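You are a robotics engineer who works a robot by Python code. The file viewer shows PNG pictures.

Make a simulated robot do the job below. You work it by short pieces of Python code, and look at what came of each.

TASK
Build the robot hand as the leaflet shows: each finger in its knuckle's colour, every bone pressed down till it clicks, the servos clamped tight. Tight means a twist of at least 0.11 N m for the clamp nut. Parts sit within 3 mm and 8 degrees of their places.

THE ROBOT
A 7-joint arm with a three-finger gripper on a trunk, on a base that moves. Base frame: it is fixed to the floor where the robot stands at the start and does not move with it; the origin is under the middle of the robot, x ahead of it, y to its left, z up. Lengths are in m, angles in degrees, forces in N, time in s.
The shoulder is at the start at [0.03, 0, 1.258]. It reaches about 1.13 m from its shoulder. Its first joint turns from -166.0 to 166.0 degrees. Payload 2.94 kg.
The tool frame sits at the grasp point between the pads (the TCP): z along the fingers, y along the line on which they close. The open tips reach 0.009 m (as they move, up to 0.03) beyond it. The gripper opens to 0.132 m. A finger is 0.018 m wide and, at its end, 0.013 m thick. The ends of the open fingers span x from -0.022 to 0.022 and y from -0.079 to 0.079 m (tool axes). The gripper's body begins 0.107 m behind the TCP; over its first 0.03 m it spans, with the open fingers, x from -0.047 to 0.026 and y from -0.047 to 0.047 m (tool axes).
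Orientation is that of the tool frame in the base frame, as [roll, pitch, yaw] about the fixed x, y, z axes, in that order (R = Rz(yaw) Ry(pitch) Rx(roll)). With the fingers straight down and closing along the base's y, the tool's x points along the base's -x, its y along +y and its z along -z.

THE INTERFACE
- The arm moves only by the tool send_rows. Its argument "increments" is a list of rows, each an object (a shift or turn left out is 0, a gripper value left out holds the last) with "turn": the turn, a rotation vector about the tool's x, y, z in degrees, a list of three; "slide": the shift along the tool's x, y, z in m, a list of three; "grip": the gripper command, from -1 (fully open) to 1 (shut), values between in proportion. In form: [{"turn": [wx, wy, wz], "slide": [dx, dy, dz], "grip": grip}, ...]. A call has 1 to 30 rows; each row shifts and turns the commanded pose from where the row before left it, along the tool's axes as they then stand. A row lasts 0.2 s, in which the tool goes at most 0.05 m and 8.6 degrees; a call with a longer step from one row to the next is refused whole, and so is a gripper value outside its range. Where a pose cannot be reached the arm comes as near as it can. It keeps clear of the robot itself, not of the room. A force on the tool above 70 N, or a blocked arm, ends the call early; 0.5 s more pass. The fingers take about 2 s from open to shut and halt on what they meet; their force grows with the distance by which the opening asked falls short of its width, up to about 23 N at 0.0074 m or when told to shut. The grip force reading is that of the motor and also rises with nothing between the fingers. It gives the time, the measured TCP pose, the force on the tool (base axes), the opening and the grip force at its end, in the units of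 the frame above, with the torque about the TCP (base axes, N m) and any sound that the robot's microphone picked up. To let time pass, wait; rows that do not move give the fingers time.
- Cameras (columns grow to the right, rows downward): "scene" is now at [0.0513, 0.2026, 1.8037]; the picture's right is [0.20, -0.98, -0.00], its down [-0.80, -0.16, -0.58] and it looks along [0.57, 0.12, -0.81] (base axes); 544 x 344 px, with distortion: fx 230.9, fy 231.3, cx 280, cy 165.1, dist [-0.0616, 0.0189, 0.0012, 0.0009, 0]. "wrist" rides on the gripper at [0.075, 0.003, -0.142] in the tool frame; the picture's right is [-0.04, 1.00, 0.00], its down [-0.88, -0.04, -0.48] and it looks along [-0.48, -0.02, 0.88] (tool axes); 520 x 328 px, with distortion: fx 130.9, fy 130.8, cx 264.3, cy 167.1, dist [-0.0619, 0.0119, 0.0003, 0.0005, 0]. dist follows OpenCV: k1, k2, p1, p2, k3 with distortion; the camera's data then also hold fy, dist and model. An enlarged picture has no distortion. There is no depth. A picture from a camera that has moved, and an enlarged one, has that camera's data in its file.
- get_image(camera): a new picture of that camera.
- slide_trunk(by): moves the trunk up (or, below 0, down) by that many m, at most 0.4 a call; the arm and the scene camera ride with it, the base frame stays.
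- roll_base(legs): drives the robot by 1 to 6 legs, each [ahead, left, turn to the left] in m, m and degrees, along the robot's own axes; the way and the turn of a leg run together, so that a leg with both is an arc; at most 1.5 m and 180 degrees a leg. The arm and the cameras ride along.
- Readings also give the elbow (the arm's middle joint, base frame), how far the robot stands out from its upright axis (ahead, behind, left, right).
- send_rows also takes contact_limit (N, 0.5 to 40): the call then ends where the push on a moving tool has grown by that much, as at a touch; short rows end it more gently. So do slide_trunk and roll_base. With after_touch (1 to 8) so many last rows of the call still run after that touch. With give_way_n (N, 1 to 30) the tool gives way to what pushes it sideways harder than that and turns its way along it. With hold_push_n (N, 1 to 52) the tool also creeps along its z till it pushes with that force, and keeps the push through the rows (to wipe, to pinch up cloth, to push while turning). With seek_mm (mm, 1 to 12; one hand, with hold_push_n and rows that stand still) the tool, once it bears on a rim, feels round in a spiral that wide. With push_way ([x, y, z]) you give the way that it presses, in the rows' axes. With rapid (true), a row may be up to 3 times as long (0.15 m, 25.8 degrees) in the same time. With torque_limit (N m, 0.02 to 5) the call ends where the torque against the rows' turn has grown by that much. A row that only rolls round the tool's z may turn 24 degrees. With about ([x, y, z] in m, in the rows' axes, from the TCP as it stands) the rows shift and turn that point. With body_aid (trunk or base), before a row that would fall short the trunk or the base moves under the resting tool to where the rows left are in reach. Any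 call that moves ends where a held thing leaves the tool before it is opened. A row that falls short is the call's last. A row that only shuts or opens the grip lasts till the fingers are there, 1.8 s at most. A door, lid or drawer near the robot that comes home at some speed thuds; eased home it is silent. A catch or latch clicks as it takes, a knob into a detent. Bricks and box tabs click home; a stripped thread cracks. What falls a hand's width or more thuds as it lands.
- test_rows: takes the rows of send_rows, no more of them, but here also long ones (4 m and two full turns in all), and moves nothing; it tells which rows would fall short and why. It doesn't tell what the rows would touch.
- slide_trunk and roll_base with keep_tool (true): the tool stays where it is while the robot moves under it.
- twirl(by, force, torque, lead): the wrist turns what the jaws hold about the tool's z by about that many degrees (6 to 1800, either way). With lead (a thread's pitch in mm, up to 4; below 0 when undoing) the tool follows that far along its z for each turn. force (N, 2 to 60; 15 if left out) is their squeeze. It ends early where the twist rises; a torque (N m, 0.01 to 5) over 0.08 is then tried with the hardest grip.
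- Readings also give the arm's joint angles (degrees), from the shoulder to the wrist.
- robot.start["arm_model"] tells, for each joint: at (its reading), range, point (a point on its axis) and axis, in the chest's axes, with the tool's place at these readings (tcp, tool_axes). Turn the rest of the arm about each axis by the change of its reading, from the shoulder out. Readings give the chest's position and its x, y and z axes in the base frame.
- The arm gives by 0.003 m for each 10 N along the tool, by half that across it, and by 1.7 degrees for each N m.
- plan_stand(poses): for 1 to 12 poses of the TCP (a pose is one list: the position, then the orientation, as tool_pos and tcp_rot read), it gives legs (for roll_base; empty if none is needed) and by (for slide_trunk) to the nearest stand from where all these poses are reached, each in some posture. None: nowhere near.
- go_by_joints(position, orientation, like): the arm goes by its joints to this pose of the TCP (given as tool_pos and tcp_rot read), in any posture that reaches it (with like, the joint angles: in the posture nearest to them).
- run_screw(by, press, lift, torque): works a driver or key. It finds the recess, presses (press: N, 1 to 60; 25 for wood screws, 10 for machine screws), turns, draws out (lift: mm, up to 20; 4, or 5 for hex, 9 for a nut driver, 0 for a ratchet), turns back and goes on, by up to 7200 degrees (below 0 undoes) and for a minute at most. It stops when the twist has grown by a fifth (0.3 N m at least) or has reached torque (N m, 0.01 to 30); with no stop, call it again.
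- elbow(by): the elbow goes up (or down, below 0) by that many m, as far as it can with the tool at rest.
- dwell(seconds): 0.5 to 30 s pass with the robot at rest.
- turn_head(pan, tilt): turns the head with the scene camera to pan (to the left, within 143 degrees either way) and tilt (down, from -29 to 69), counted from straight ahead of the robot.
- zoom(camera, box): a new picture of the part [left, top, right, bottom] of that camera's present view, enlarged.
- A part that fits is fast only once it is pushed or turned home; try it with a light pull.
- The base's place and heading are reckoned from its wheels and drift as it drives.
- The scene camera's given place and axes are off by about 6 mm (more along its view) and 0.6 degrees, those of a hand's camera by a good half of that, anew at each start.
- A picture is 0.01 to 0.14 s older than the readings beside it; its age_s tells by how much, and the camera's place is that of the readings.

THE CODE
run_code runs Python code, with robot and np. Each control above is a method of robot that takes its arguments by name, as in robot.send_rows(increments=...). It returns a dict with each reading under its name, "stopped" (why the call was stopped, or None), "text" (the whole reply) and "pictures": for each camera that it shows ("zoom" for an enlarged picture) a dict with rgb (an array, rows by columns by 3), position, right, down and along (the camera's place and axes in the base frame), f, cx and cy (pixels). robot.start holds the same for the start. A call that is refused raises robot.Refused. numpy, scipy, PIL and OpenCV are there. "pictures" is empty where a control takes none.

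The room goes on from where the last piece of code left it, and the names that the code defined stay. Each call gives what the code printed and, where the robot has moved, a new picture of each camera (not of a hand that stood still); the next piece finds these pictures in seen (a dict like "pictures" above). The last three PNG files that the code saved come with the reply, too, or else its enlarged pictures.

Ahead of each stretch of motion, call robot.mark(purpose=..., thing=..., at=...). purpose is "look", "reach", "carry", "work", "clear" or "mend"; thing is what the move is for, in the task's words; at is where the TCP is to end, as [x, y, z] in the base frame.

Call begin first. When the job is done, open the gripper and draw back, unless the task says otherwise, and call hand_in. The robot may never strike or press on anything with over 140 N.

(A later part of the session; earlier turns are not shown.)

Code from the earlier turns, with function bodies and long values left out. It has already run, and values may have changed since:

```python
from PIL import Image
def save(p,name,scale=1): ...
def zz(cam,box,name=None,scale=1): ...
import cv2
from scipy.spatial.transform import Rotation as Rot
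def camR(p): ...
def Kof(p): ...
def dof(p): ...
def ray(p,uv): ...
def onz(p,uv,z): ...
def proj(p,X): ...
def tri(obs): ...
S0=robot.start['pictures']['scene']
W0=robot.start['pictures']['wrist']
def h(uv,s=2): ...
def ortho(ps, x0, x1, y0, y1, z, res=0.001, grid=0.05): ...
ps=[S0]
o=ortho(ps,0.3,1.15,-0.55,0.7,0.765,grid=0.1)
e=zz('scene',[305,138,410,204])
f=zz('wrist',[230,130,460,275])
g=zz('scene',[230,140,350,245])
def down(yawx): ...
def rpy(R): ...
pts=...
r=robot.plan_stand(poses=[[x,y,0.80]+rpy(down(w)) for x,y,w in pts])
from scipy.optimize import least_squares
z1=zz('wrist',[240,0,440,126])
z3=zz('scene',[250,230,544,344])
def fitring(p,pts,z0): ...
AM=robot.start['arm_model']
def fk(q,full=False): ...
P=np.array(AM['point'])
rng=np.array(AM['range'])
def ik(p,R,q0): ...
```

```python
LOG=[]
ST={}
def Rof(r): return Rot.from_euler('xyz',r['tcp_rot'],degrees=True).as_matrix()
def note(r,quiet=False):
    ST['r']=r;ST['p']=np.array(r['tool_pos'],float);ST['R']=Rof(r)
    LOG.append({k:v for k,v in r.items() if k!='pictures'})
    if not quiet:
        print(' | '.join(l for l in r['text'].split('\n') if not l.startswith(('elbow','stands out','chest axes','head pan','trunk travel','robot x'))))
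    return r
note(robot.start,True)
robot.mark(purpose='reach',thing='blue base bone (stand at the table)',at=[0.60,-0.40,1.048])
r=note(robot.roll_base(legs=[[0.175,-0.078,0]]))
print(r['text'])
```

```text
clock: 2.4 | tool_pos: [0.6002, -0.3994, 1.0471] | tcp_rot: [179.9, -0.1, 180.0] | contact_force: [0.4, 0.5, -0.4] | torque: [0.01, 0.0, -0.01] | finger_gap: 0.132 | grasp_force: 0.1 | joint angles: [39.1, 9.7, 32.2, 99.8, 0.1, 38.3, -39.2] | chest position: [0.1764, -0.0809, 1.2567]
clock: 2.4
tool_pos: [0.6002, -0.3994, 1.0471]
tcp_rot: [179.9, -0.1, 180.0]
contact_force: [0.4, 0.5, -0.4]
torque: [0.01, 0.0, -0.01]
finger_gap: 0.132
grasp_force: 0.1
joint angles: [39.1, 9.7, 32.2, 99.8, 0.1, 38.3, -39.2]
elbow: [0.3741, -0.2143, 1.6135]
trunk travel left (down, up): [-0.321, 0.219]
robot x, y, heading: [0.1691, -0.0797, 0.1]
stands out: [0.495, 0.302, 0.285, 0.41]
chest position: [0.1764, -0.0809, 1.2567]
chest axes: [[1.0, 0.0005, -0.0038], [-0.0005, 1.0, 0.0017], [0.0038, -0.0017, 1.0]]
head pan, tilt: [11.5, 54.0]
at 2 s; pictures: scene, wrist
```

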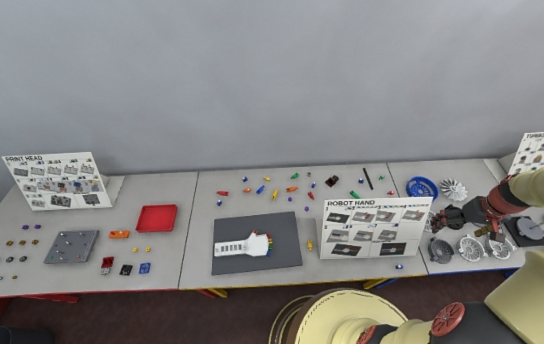

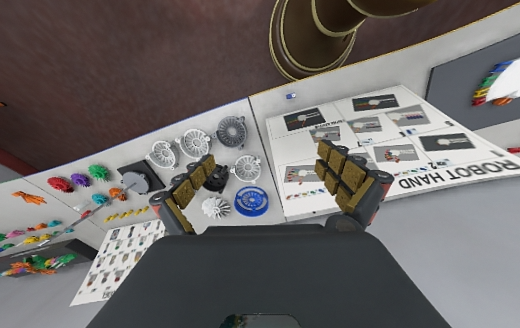

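```python
import pickle
S1=seen['scene'];W1=seen['wrist']
def tiles(cam,l0,t0,l1,t1,w,ov=0.85):
    W,H=(544,344) if cam=='scene' else (520,328)
    hh=w*H/W;out=[]
    nx=max(1,int(np.ceil((l1-l0-w)/(w*ov)))+1);ny=max(1,int(np.ceil((t1-t0-hh)/(hh*ov)))+1)
    for l in np.linspace(l0,l1-w,nx):
        for t in np.linspace(t0,t1-hh,ny):
            out.append(zz(cam,[float(l),float(t),float(l+w),float(t+hh)]))
    return out
T1=tiles('scene',195,160,435,285,90)
o=ortho([S1]+T1,0.3,1.15,-0.55,0.7,0.765,grid=0.1)
Image.fromarray(o).save('o.png')
zz('scene',[315,160,405,217],'z1.png',2)
zz('scene',[210,222,290,272],'z2.png',2)
print(len(T1))
```

```text
9
at 2 s; pictures: o.png, z1.png, z2.png
```

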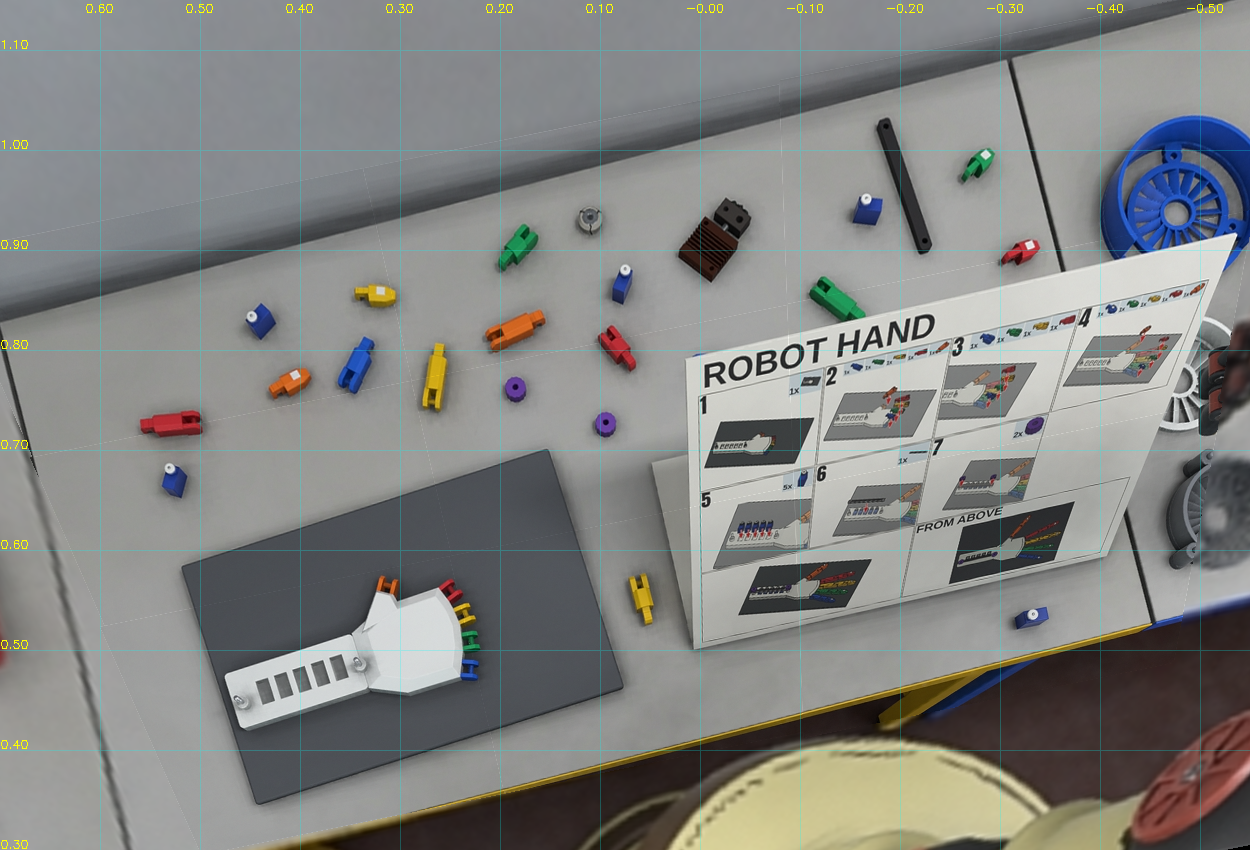

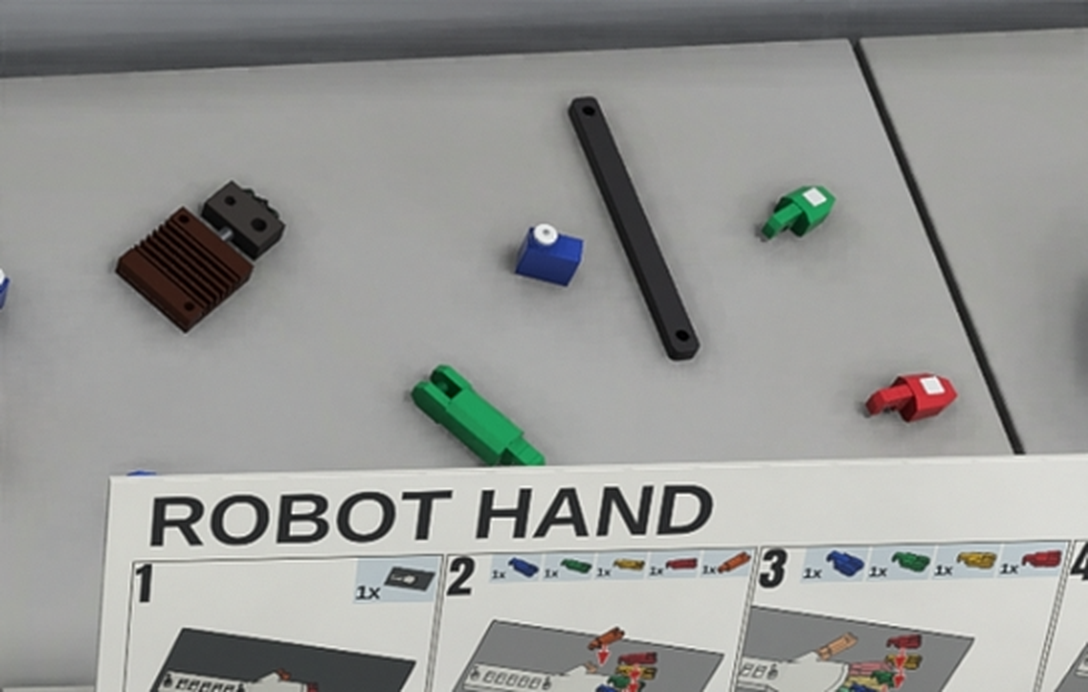

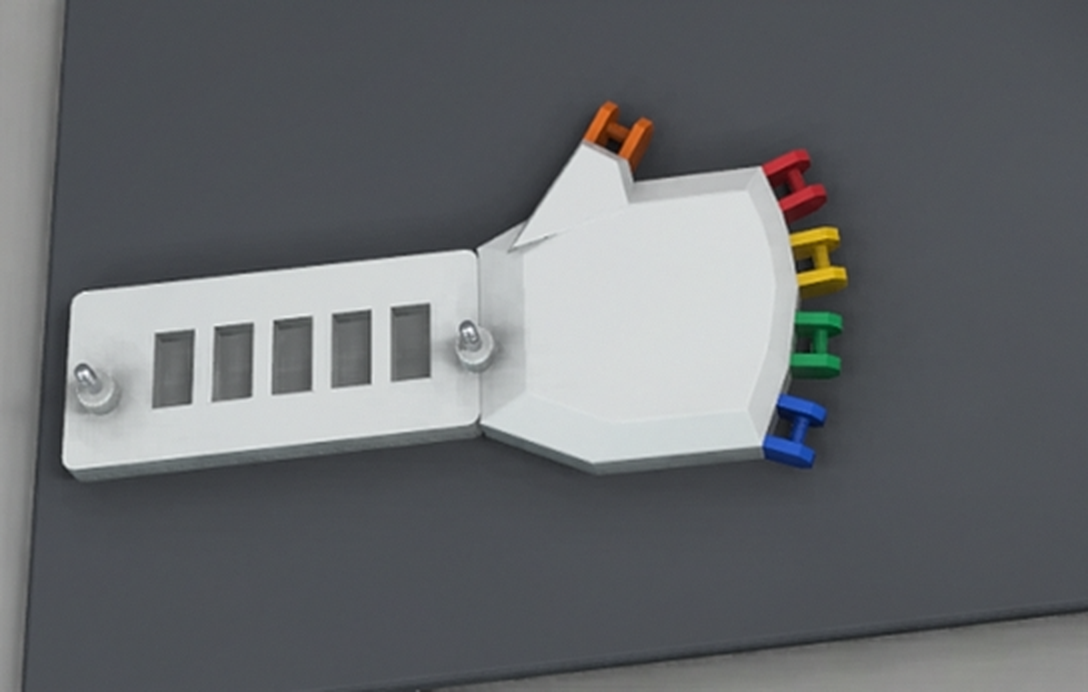

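```python
TH=tiles('scene',210,225,285,262,40)
o=ortho([S1]+T1+TH,0.41,0.59,0.20,0.48,0.782,res=0.00022,grid=0.02)
Image.fromarray(o).save('o.png')
TP=tiles('scene',212,170,302,212,40)
o=ortho([S1]+T1+TP,0.70,0.88,0.22,0.57,0.775,res=0.00025,grid=0.02)
Image.fromarray(o).save('o2.png')
VW={}
VW['w1']=dict(p=ST['p'].copy(),R=ST['R'].copy(),full=W1,t=[zz('wrist',[270,80,330,118]),zz('wrist',[440,50,520,100]),zz('wrist',[440,85,520,135])])
print((W1['position']-ST['p'])@ST['R'], (W0['position']-np.array(robot.start['tool_pos']))@Rof(robot.start))
print(ST['R'].T@camR(W1)); print(Rof(robot.start).T@camR(W0))
```

```text
[ 0.0742  0.0029 -0.1415] [ 0.0741  0.0026 -0.1415]
[[-0.0417 -0.8793 -0.4744]
 [ 0.9991 -0.0377 -0.018 ]
 [-0.0021 -0.4747  0.8801]]
[[-0.042  -0.8795 -0.474 ]
 [ 0.9991 -0.0359 -0.0218]
 [ 0.0022 -0.4745  0.8803]]
at 2 s; pictures: o.png, o2.png
```

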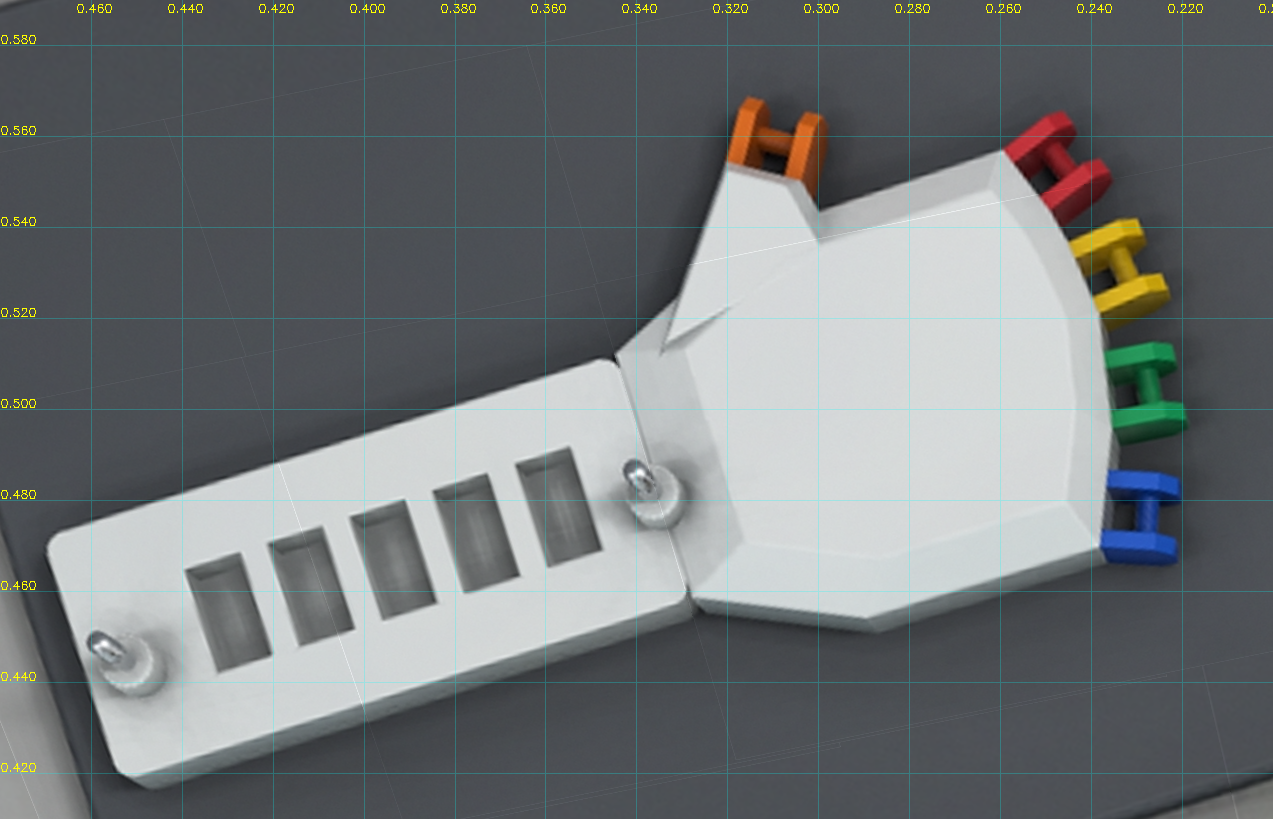

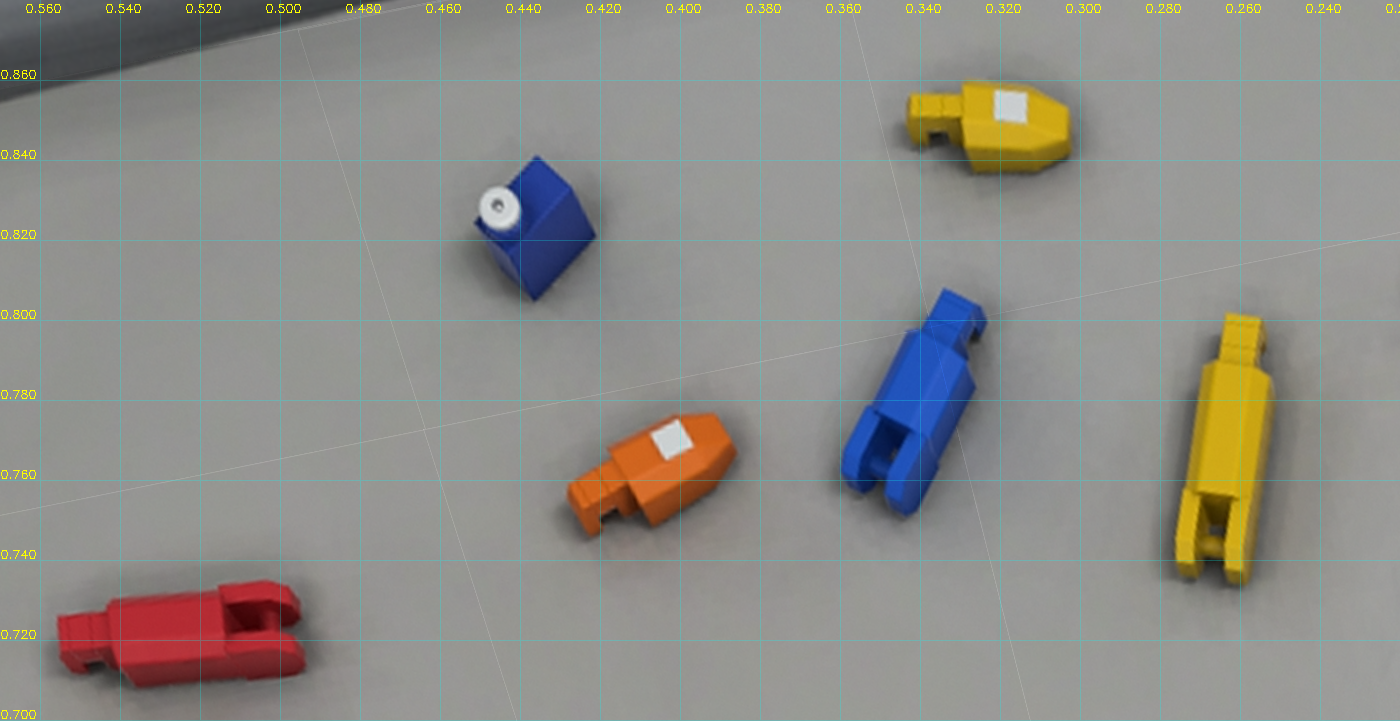

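```python
def G(w): return float(np.clip(1-w/0.066,-1,1))   # grip value for opening w
def heading(R): return np.degrees(np.arctan2(R[1,0],R[0,0]))%360
CMD=dict(p=ST['p'].copy(),R=ST['R'].copy(),g=-1.0)
def blend(pts,rad):
    pts=[np.array(p,float) for p in pts];out=[pts[0]]
    for i in range(1,len(pts)-1):
        a,b,c=pts[i-1],pts[i],pts[i+1]
        la,lc=np.linalg.norm(b-a),np.linalg.norm(c-b)
        rr=rad[i-1] if hasattr(rad,'__len__') else rad
        ra=min(rr,la*(0.5 if i>1 else 0.75));rc=min(rr,lc*(0.5 if i<len(pts)-2 else 0.75))
        s=b+(a-b)/max(la,1e-9)*ra;e=b+(c-b)/max(lc,1e-9)*rc
        for t in np.linspace(0,1,25): out.append((1-t)**2*s+2*t*(1-t)*b+t*t*e)
    out.append(pts[-1]);out=np.array(out)
    d=np.r_[0,np.cumsum(np.linalg.norm(np.diff(out,axis=0),axis=1))]
    if d[-1]<1e-7: return np.repeat(out[:1],600,0),0.
    s=np.linspace(0,d[-1],600)
    return np.stack([np.interp(s,d,out[:,k]) for k in range(3)],1),d[-1]
def plan(wps,hd=None,Rend=None,grip=None,v=0.04,w=8.0,rad=0.06,turn=(0,1),gr=(0,1),a0=0.008,a1=0.006,nmin=2,start=None):
    """poses along a blended path; hd = end heading of tool x (unwrapped from the present one, 40..400 deg)"""
    C=start or CMD
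    P,L=blend([C['p']]+list(wps),rad);s=np.linspace(0,1,len(P))
    R0=C['R'];h0=heading(R0)
    if h0<30:h0+=360
    if hd is None: hd=h0 if Rend is None else (heading(Rend) if heading(Rend)>=30 else heading(Rend)+360)
    R1=down(hd) if Rend is None else Rend
    t0=Rot.from_matrix(down(h0).T@R0).as_rotvec();t1=Rot.from_matrix(down(hd).T@R1).as_rotvec()
    def ramp(s,a,b):
        u=np.clip((s-a)/(b-a),0,1)
        if a<=0 and b>=1: return u
        k=0.15;m=1/(1-k)
        return np.where(u<k,m*u*u/(2*k),np.where(u>1-k,1-m*(1-u)**2/(2*k),m*(u-k/2)))
    u=ramp(s,*turn)
    ang=np.hypot(abs(hd-h0),np.degrees(np.linalg.norm(t1-t0)))
    ds=L/(len(P)-1);da=np.abs(np.diff(u))*ang
    sm=(s[1:]+s[:-1])/2
    vl=np.minimum(v,np.minimum(np.sqrt(2*a0*sm*L+1e-12),np.sqrt(2*a1*(1-sm)*L+1e-12)))
    um=(u[1:]+u[:-1])/2
    wl=np.minimum(w,np.minimum(np.sqrt(2*4*um*ang+1e-2),np.sqrt(2*4*(1-um)*ang+1e-2)))
    dt=np.maximum(ds/np.maximum(vl,1e-5),da/wl)+1e-9
    T=np.r_[0,np.cumsum(dt)];n=max(nmin,int(np.ceil(T[-1])))
    out=[]
    for k in range(1,n+1):
        sk=np.interp(T[-1]*k/n,T,s);pk=np.array([np.interp(sk,s,P[:,j]) for j in range(3)]);uk=np.interp(sk,s,u)
        Rk=down(h0+(hd-h0)*uk)@Rot.from_rotvec(t0+(t1-t0)*uk).as_matrix()
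        gk=C['g'] if grip is None else C['g']+(grip-C['g'])*float(np.clip((k/n-gr[0])/(gr[1]-gr[0]),0,1))
        out.append((pk,Rk,gk))
    return out
def torows(poses,start=None):
    C=start or CMD
    p,R=C['p'],C['R'];rows=[]
    for pk,Rk,gk in poses:
        rows.append(dict(slide=[float(x) for x in R.T@(pk-p)],turn=[float(x) for x in Rot.from_matrix(R.T@Rk).as_rotvec(degrees=True)],grip=float(gk)))
        p,R=pk,Rk
    return rows
def run(poses,quiet=False,**kw):
    n=len(poses);nc=int(np.ceil(n/30));per=int(np.ceil(n/nc))
    for i in range(0,n,per):
        ch=poses[i:i+per]
        r=note(robot.send_rows(increments=torows(ch),**kw),quiet or i+per<n)
        if r['stopped']:
            print('STOPPED',r['stopped']);CMD.update(p=ST['p'].copy(),R=ST['R'].copy(),g=ch[-1][2]);return r
        CMD.update(p=ch[-1][0].copy(),R=ch[-1][1].copy(),g=ch[-1][2])
    print('err mm',((ST['p']-CMD['p'])*1000).round(1),'deg',Rot.from_matrix(ST['R']@CMD['R'].T).as_rotvec(degrees=True).round(2))
    return r
def test(poses):
    k=int(np.ceil(len(poses)/30));sub=poses[::-1][::k][::-1]
    print(len(poses),'rows;',robot.test_rows(increments=torows(sub))['text'].split('\n')[0:3])
ps=plan([(0.50,-0.03,1.05),(0.52,0.17,0.93)],hd=235,rad=0.15)
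test(ps)
robot.mark(purpose='reach',thing='blue base bone',at=[0.52,0.17,0.93])
r=run(ps)
print(r.keys())
```

```text
21 rows; ['every row is in reach']
clock: 7.4 | tool_pos: [0.5181, 0.17, 0.9323] | tcp_rot: [-179.9, 0.1, -125.1] | contact_force: [-0.9, 0.2, -0.2] | torque: [0.0, -0.01, -0.02] | finger_gap: 0.132 | grasp_force: 0.0 | joint angles: [-38.2, 7.3, 45.0, 109.9, -0.3, 17.5, -16.3] | joints allow a turn about the tool's z of: [190.0, -150.0] | chest position: [0.1766, -0.0751, 1.2557]
err mm [-1.9  0.   2.3] deg [ 0.02 -0.14 -0.1 ]
dict_keys(['stopped', 'text', 'clock', 'tool_pos', 'tcp_rot', 'contact_force', 'torque', 'finger_gap', 'grasp_force', 'joint angles', 'elbow', "joints allow a turn about the tool's z of", 'trunk travel left (down, up)', 'robot x, y, heading', 'stands out', 'chest position', 'chest axes', 'head pan, tilt', 'pictures'])
at 7 s; pictures: scene, wrist
```

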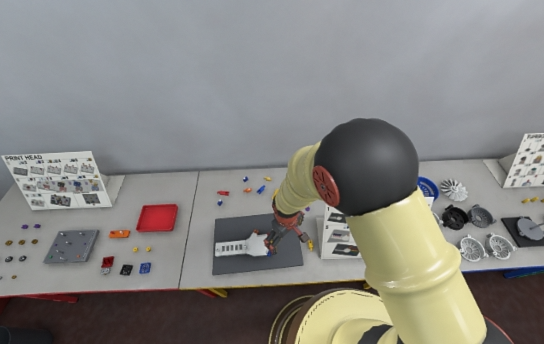

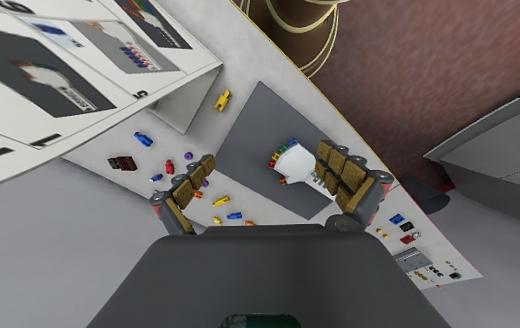

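```python
def view(name,boxes):
    v=dict(p=ST['p'].copy(),R=ST['R'].copy(),cmd=dict(CMD),q=ST['r']['joint angles'],chest=ST['r']['chest position'],full=robot.get_image(camera='wrist')['pictures']['wrist'],t=[zz('wrist',b) for b in boxes])
    VW[name]=v
    print('cam in tool',(v['full']['position']-v['p'])@v['R'],Rot.from_matrix((v['R'].T@camR(v['full']))@RTC0.T).as_rotvec(degrees=True))
    return v
RTC0=VW['w1']['R'].T@camR(W1)
v=view('w2',[[250,130,336,184],[125,120,211,174],[185,80,271,134],[185,180,271,234],[290,170,350,225]])
save(v['t'][0],'z1.png',2);save(v['t'][1],'z2.png',2);save(v['t'][3],'z3.png',2)
w=robot.get_image(camera='wrist')['pictures']['wrist'];print(w['position'],v['full']['position'],seen['wrist']['position'],v['t'][0]['position'],w['right'],seen['wrist']['right'])
```

```text
cam in tool [ 0.0733  0.0032 -0.1405] [0.1897 0.0044 0.1299]
[0.473  0.1118 1.0727] [0.473  0.1118 1.0727] [0.473  0.1118 1.0727] [0.473  0.1118 1.0727] [-0.7921  0.6104 -0.0029] [-0.7921  0.6104 -0.0029]
at 7 s; pictures: z1.png, z2.png, z3.png
```

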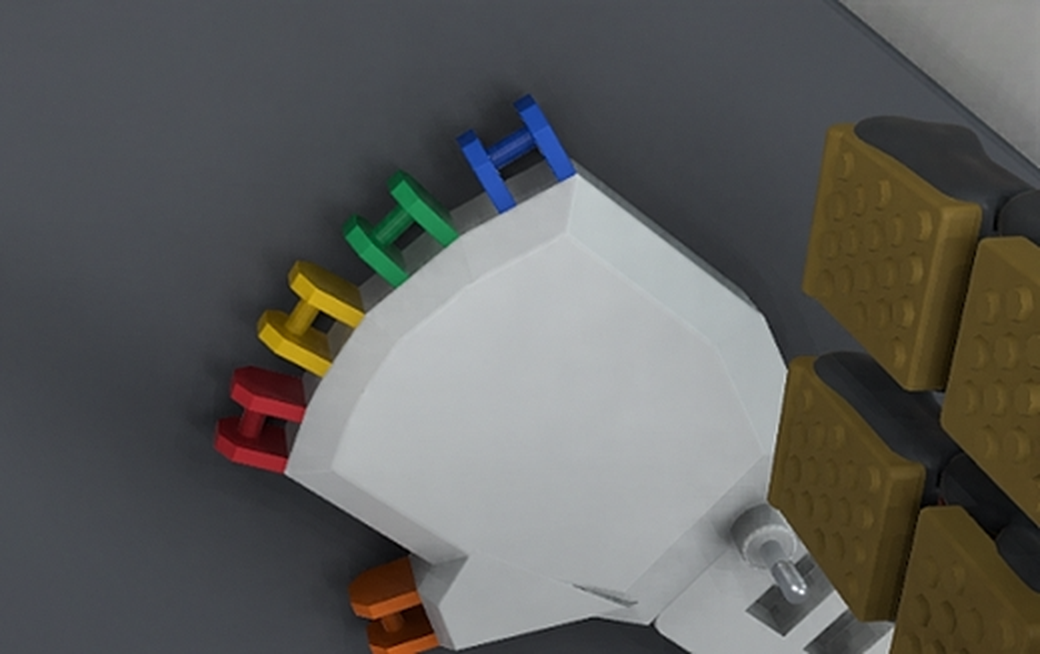

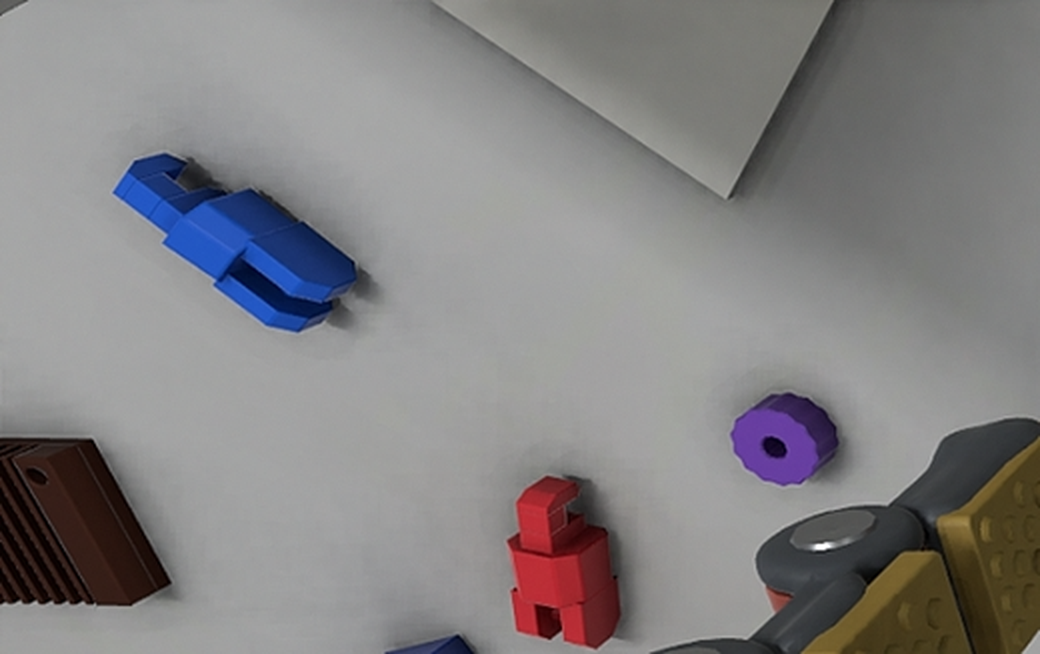

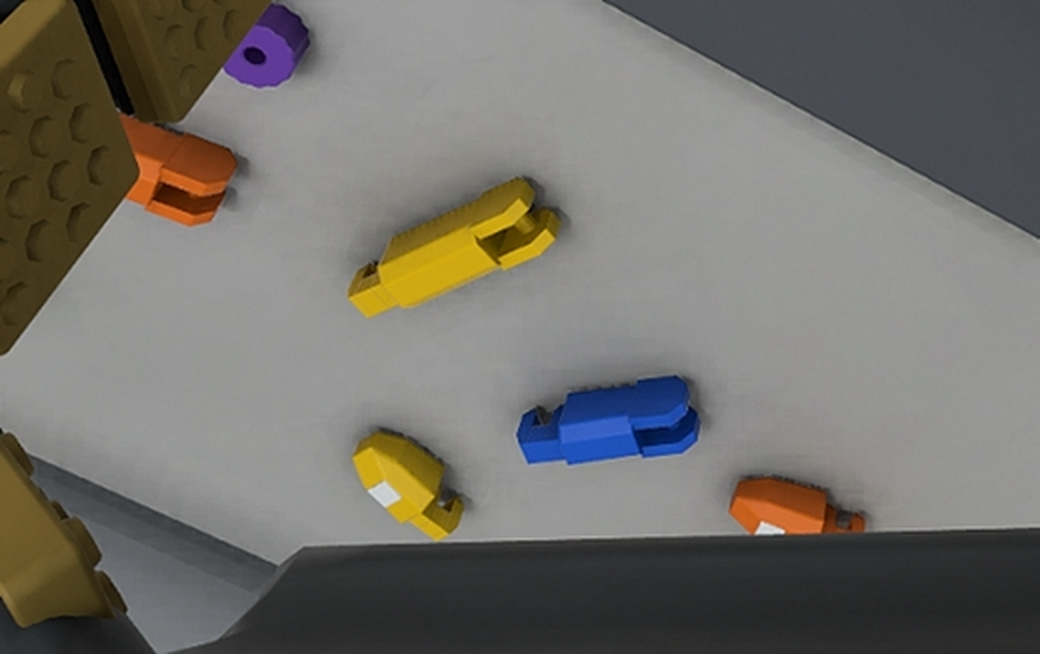

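```python
v['t'].append(zz('wrist',[255,150,341,204]))
ps=plan([(0.74,0.315,0.92),(0.781,0.342,0.865)],hd=333,grip=G(0.04),rad=0.1)
test(ps)
robot.mark(purpose='reach',thing='blue base bone',at=[0.781,0.342,0.865])
r=run(ps)
v=view('w3',[[222,110,308,164],[222,145,308,199]])
save(v['t'][0],'z1.png',2);save(v['t'][1],'z2.png',2)
```

```text
16 rows; ['every row is in reach']
clock: 11.1 | tool_pos: [0.7772, 0.3426, 0.8662] | tcp_rot: [179.5, 0.0, -27.0] | contact_force: [0.6, -0.6, 0.4] | torque: [-0.02, -0.01, -0.02] | finger_gap: 0.0405 | grasp_force: 0.1 | joint angles: [-36.2, 49.4, 26.9, 61.0, -0.2, 42.7, -116.5] | joints allow a turn about the tool's z of: [290.0, -50.0] | chest position: [0.1796, -0.0725, 1.2565]
err mm [-3.8  0.6  1.2] deg [-0.45  0.23  0.  ]
cam in tool [ 0.0753  0.0024 -0.1415] [ 0.2115 -0.093   0.0571]
at 11 s; pictures: scene, wrist, z1.png, z2.png
```

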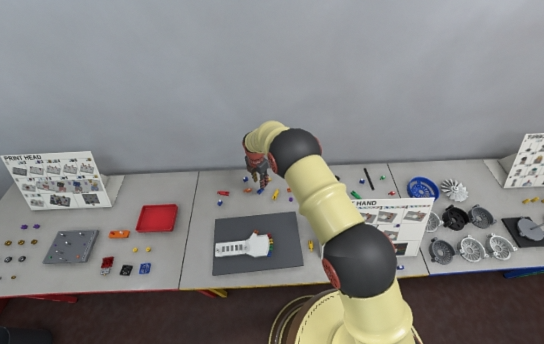

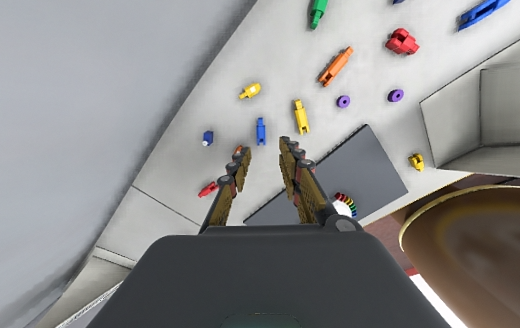

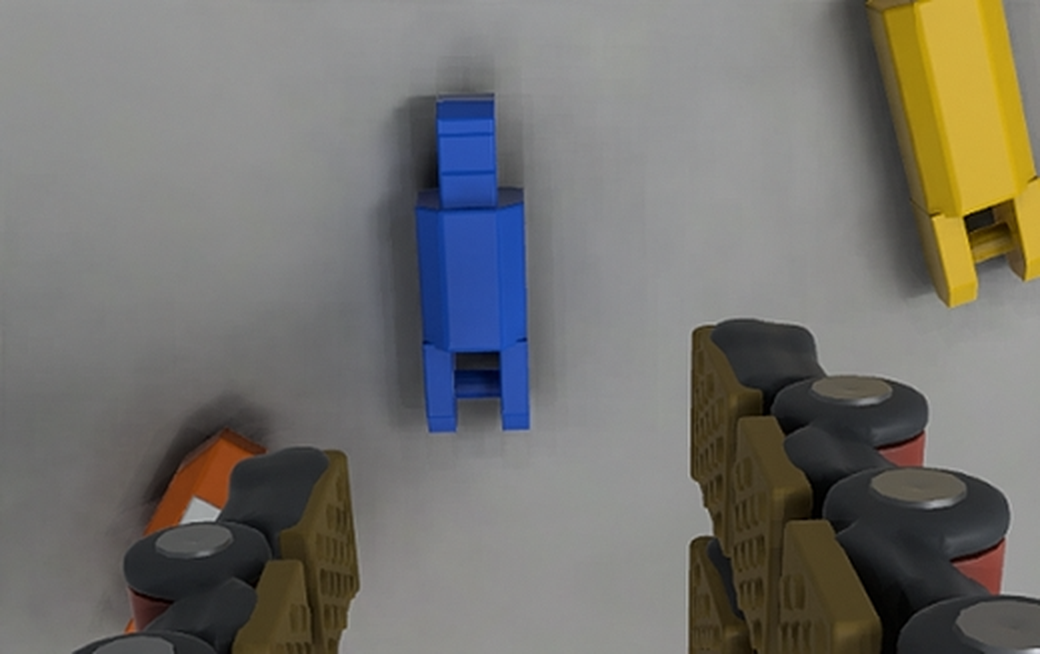

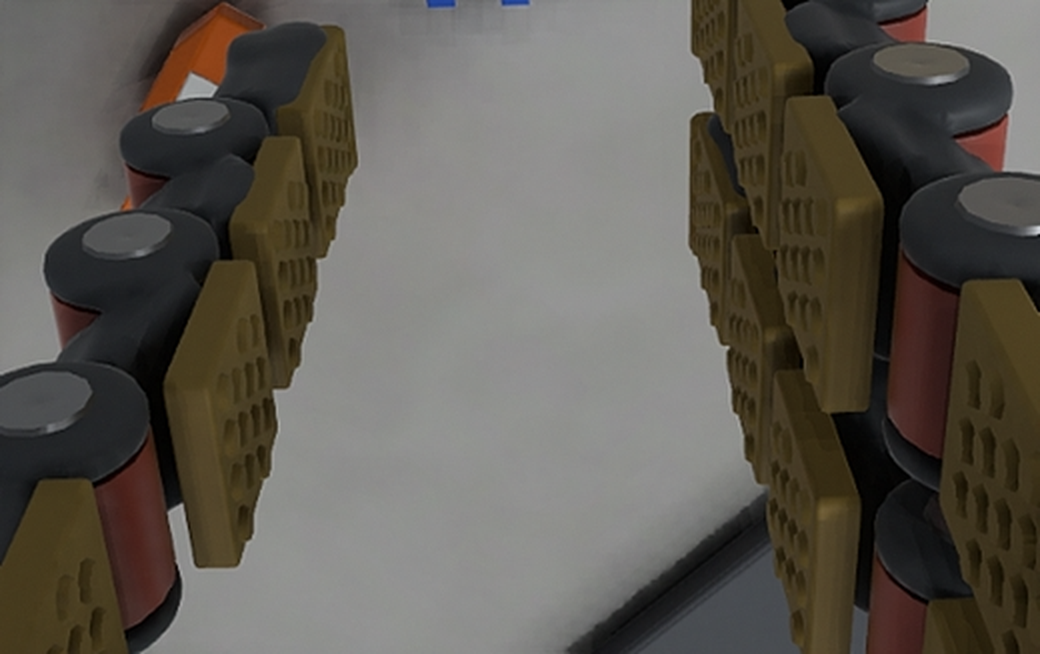

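```python
for b in [[325,80,425,143],[190,70,276,124],[165,122,251,176],[300,175,386,229],[370,130,456,184],[280,40,366,94],[370,15,456,69],[440,0,520,50],[280,95,366,149],[280,0,366,54]]:
    v['t'].append(zz('wrist',b))
TS3=[zz('scene',[235,150,295,200])]
def crops(items,name,half=40,sc=5,cols=4):
    # items: (picture, centre px, label); shows crops with ticks in picture pixels
    ims=[]
    for p,uv,lab in items:
        u0,v0=int(round(uv[0]))-half,int(round(uv[1]))-half
        M=np.array([[sc,0,-u0*sc+(sc-1)/2],[0,sc,-v0*sc+(sc-1)/2]],float)
        im=cv2.warpAffine(p['rgb'].astype(np.uint8),M,(2*half*sc,2*half*sc),flags=cv2.INTER_CUBIC)
        cv2.putText(im,lab,(3,14),0,0.45,(255,255,0),1)
        c_=(int((uv[0]-u0)*sc+(sc-1)/2),int((uv[1]-v0)*sc+(sc-1)/2))
        cv2.drawMarker(im,c_,(0,255,255),cv2.MARKER_CROSS,14,1)
        ims.append(im)
    while len(ims)%cols: ims.append(np.zeros_like(ims[0]))
    Image.fromarray(np.vstack([np.hstack(ims[i:i+cols]) for i in range(0,len(ims),cols)])).save(name)
save(v['t'][2],'z1.png',2);save(v['t'][3],'z2.png',2);save(v['t'][5],'z3.png',2)
```

```text
at 11 s; pictures: z1.png, z2.png, z3.png
```

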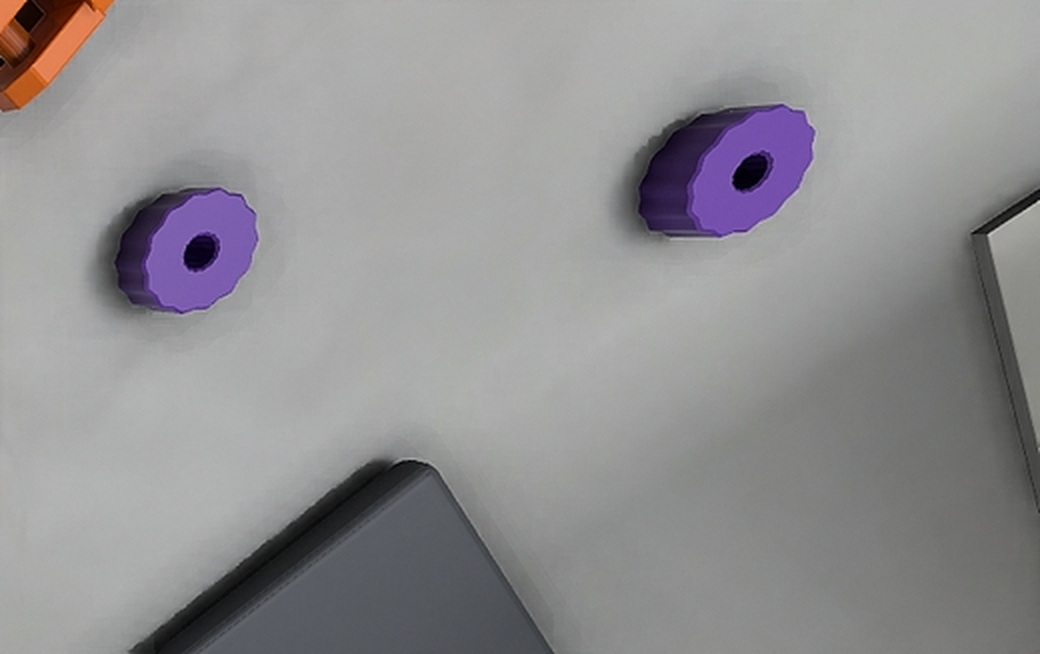

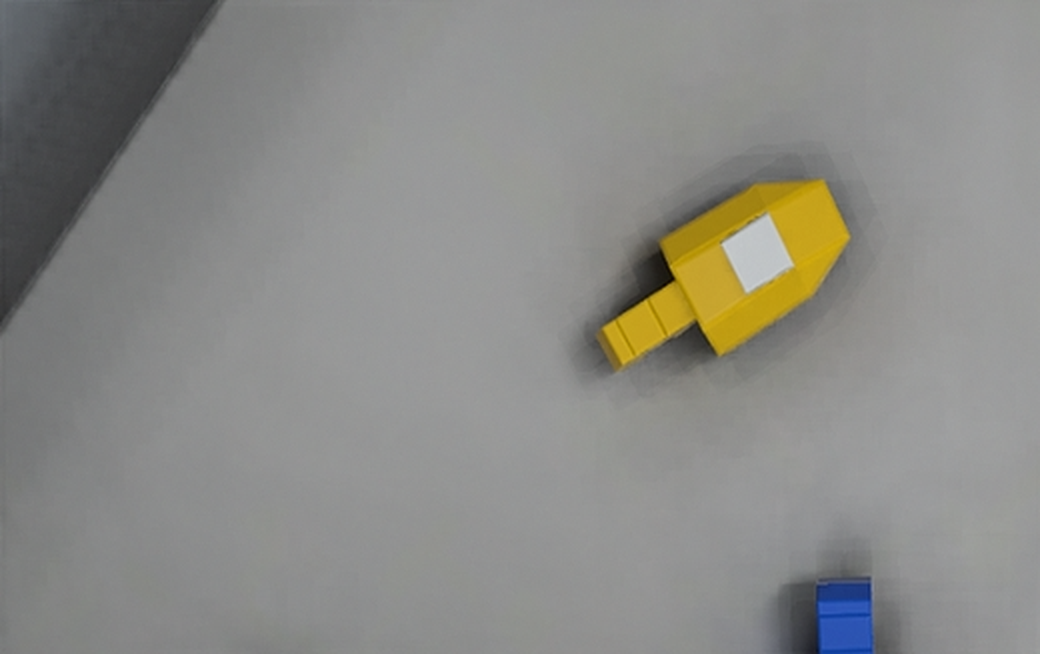

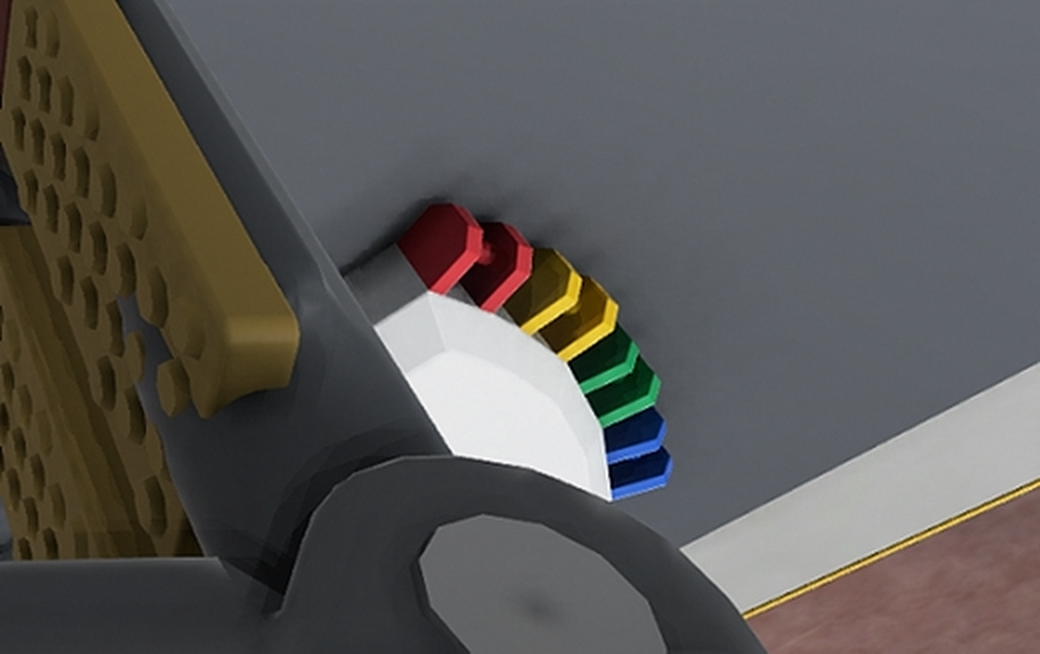

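```python
OBS=[] # (view name, picture, point name, uv)
def add(vn,p,name,uv,s=2): OBS.append((vn,p,name,h(uv,s) if s!=1 else tuple(uv)))
w2=VW['w2']['t'];w3=VW['w3']['t']
add('w2',w2[3],'nutA',(254,56));add('w3',w3[2],'nutA',(201,252))
add('w2',w2[1],'nutB',(773,447));add('w3',w3[2],'nutB',(752,172))
add('w2',w2[3],'ynail',(385,494));add('w3',w3[3],'ynail',(758,253))
add('w2',w2[1],'lcorner',(728,198));add('w3',w3[2],'lcorner',(988,234))
add('w2',w2[0],'palmR',(286,472));add('w3',w3[5],'palmR',(429,292))
add('w2',w2[0],'palmRt',(332,468));add('w3',w3[5],'palmRt',(446,351))
add('w2',w2[0],'palmB',(577,174));add('w3',w3[5],'palmB',(612,500))
def besttile(ts,X):
    best=None
    for p in ts:
        if ((np.array(X)-p['position'])@camR(p))[2]<0.02: continue
        uv=proj(p,X)[0];H,W=p['rgb'].shape[:2]
        m=min(uv[0],uv[1],W-uv[0],H-uv[1])
        if m>3:
            sc_=min(m,30)+min(p['f'],1500)*0.02
            if best is None or sc_>best[0]: best=(sc_,p,uv)
    return best
items=[]
for n in ['nutA','nutB','ynail','lcorner','palmR','palmRt','palmB']:
    X,res=tri([(p,uv) for vn,p,nm,uv in OBS if nm==n]);print(n,X,np.round(res,4))
    b=besttile(T1+TH+TP,X);items.append((b[1],b[2],n+' %.1f %.1f'%tuple(b[2])))
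crops(items,'c.png',half=40,sc=4)
save(VW['w1']['t'][0],'z1.png',2);save(VW['w1']['t'][1],'z2.png',2)
```

```text
nutA [0.7658 0.1836 0.7504] [0.0029 0.0029]
nutB [0.7295 0.0928 0.7512] [0.0031 0.0031]
ynail [0.8625 0.3187 0.7526] [0.0024 0.0024]
lcorner [0.6917 0.047  0.7434] [0.0035 0.0035]
palmR [0.5581 0.2601 0.7679] [0.0021 0.0021]
palmRt [0.5475 0.2624 0.7747] [0.0018 0.0018]
palmB [0.4708 0.2391 0.7688] [0.0023 0.0023]
at 11 s; pictures: c.png, z1.png, z2.png
```

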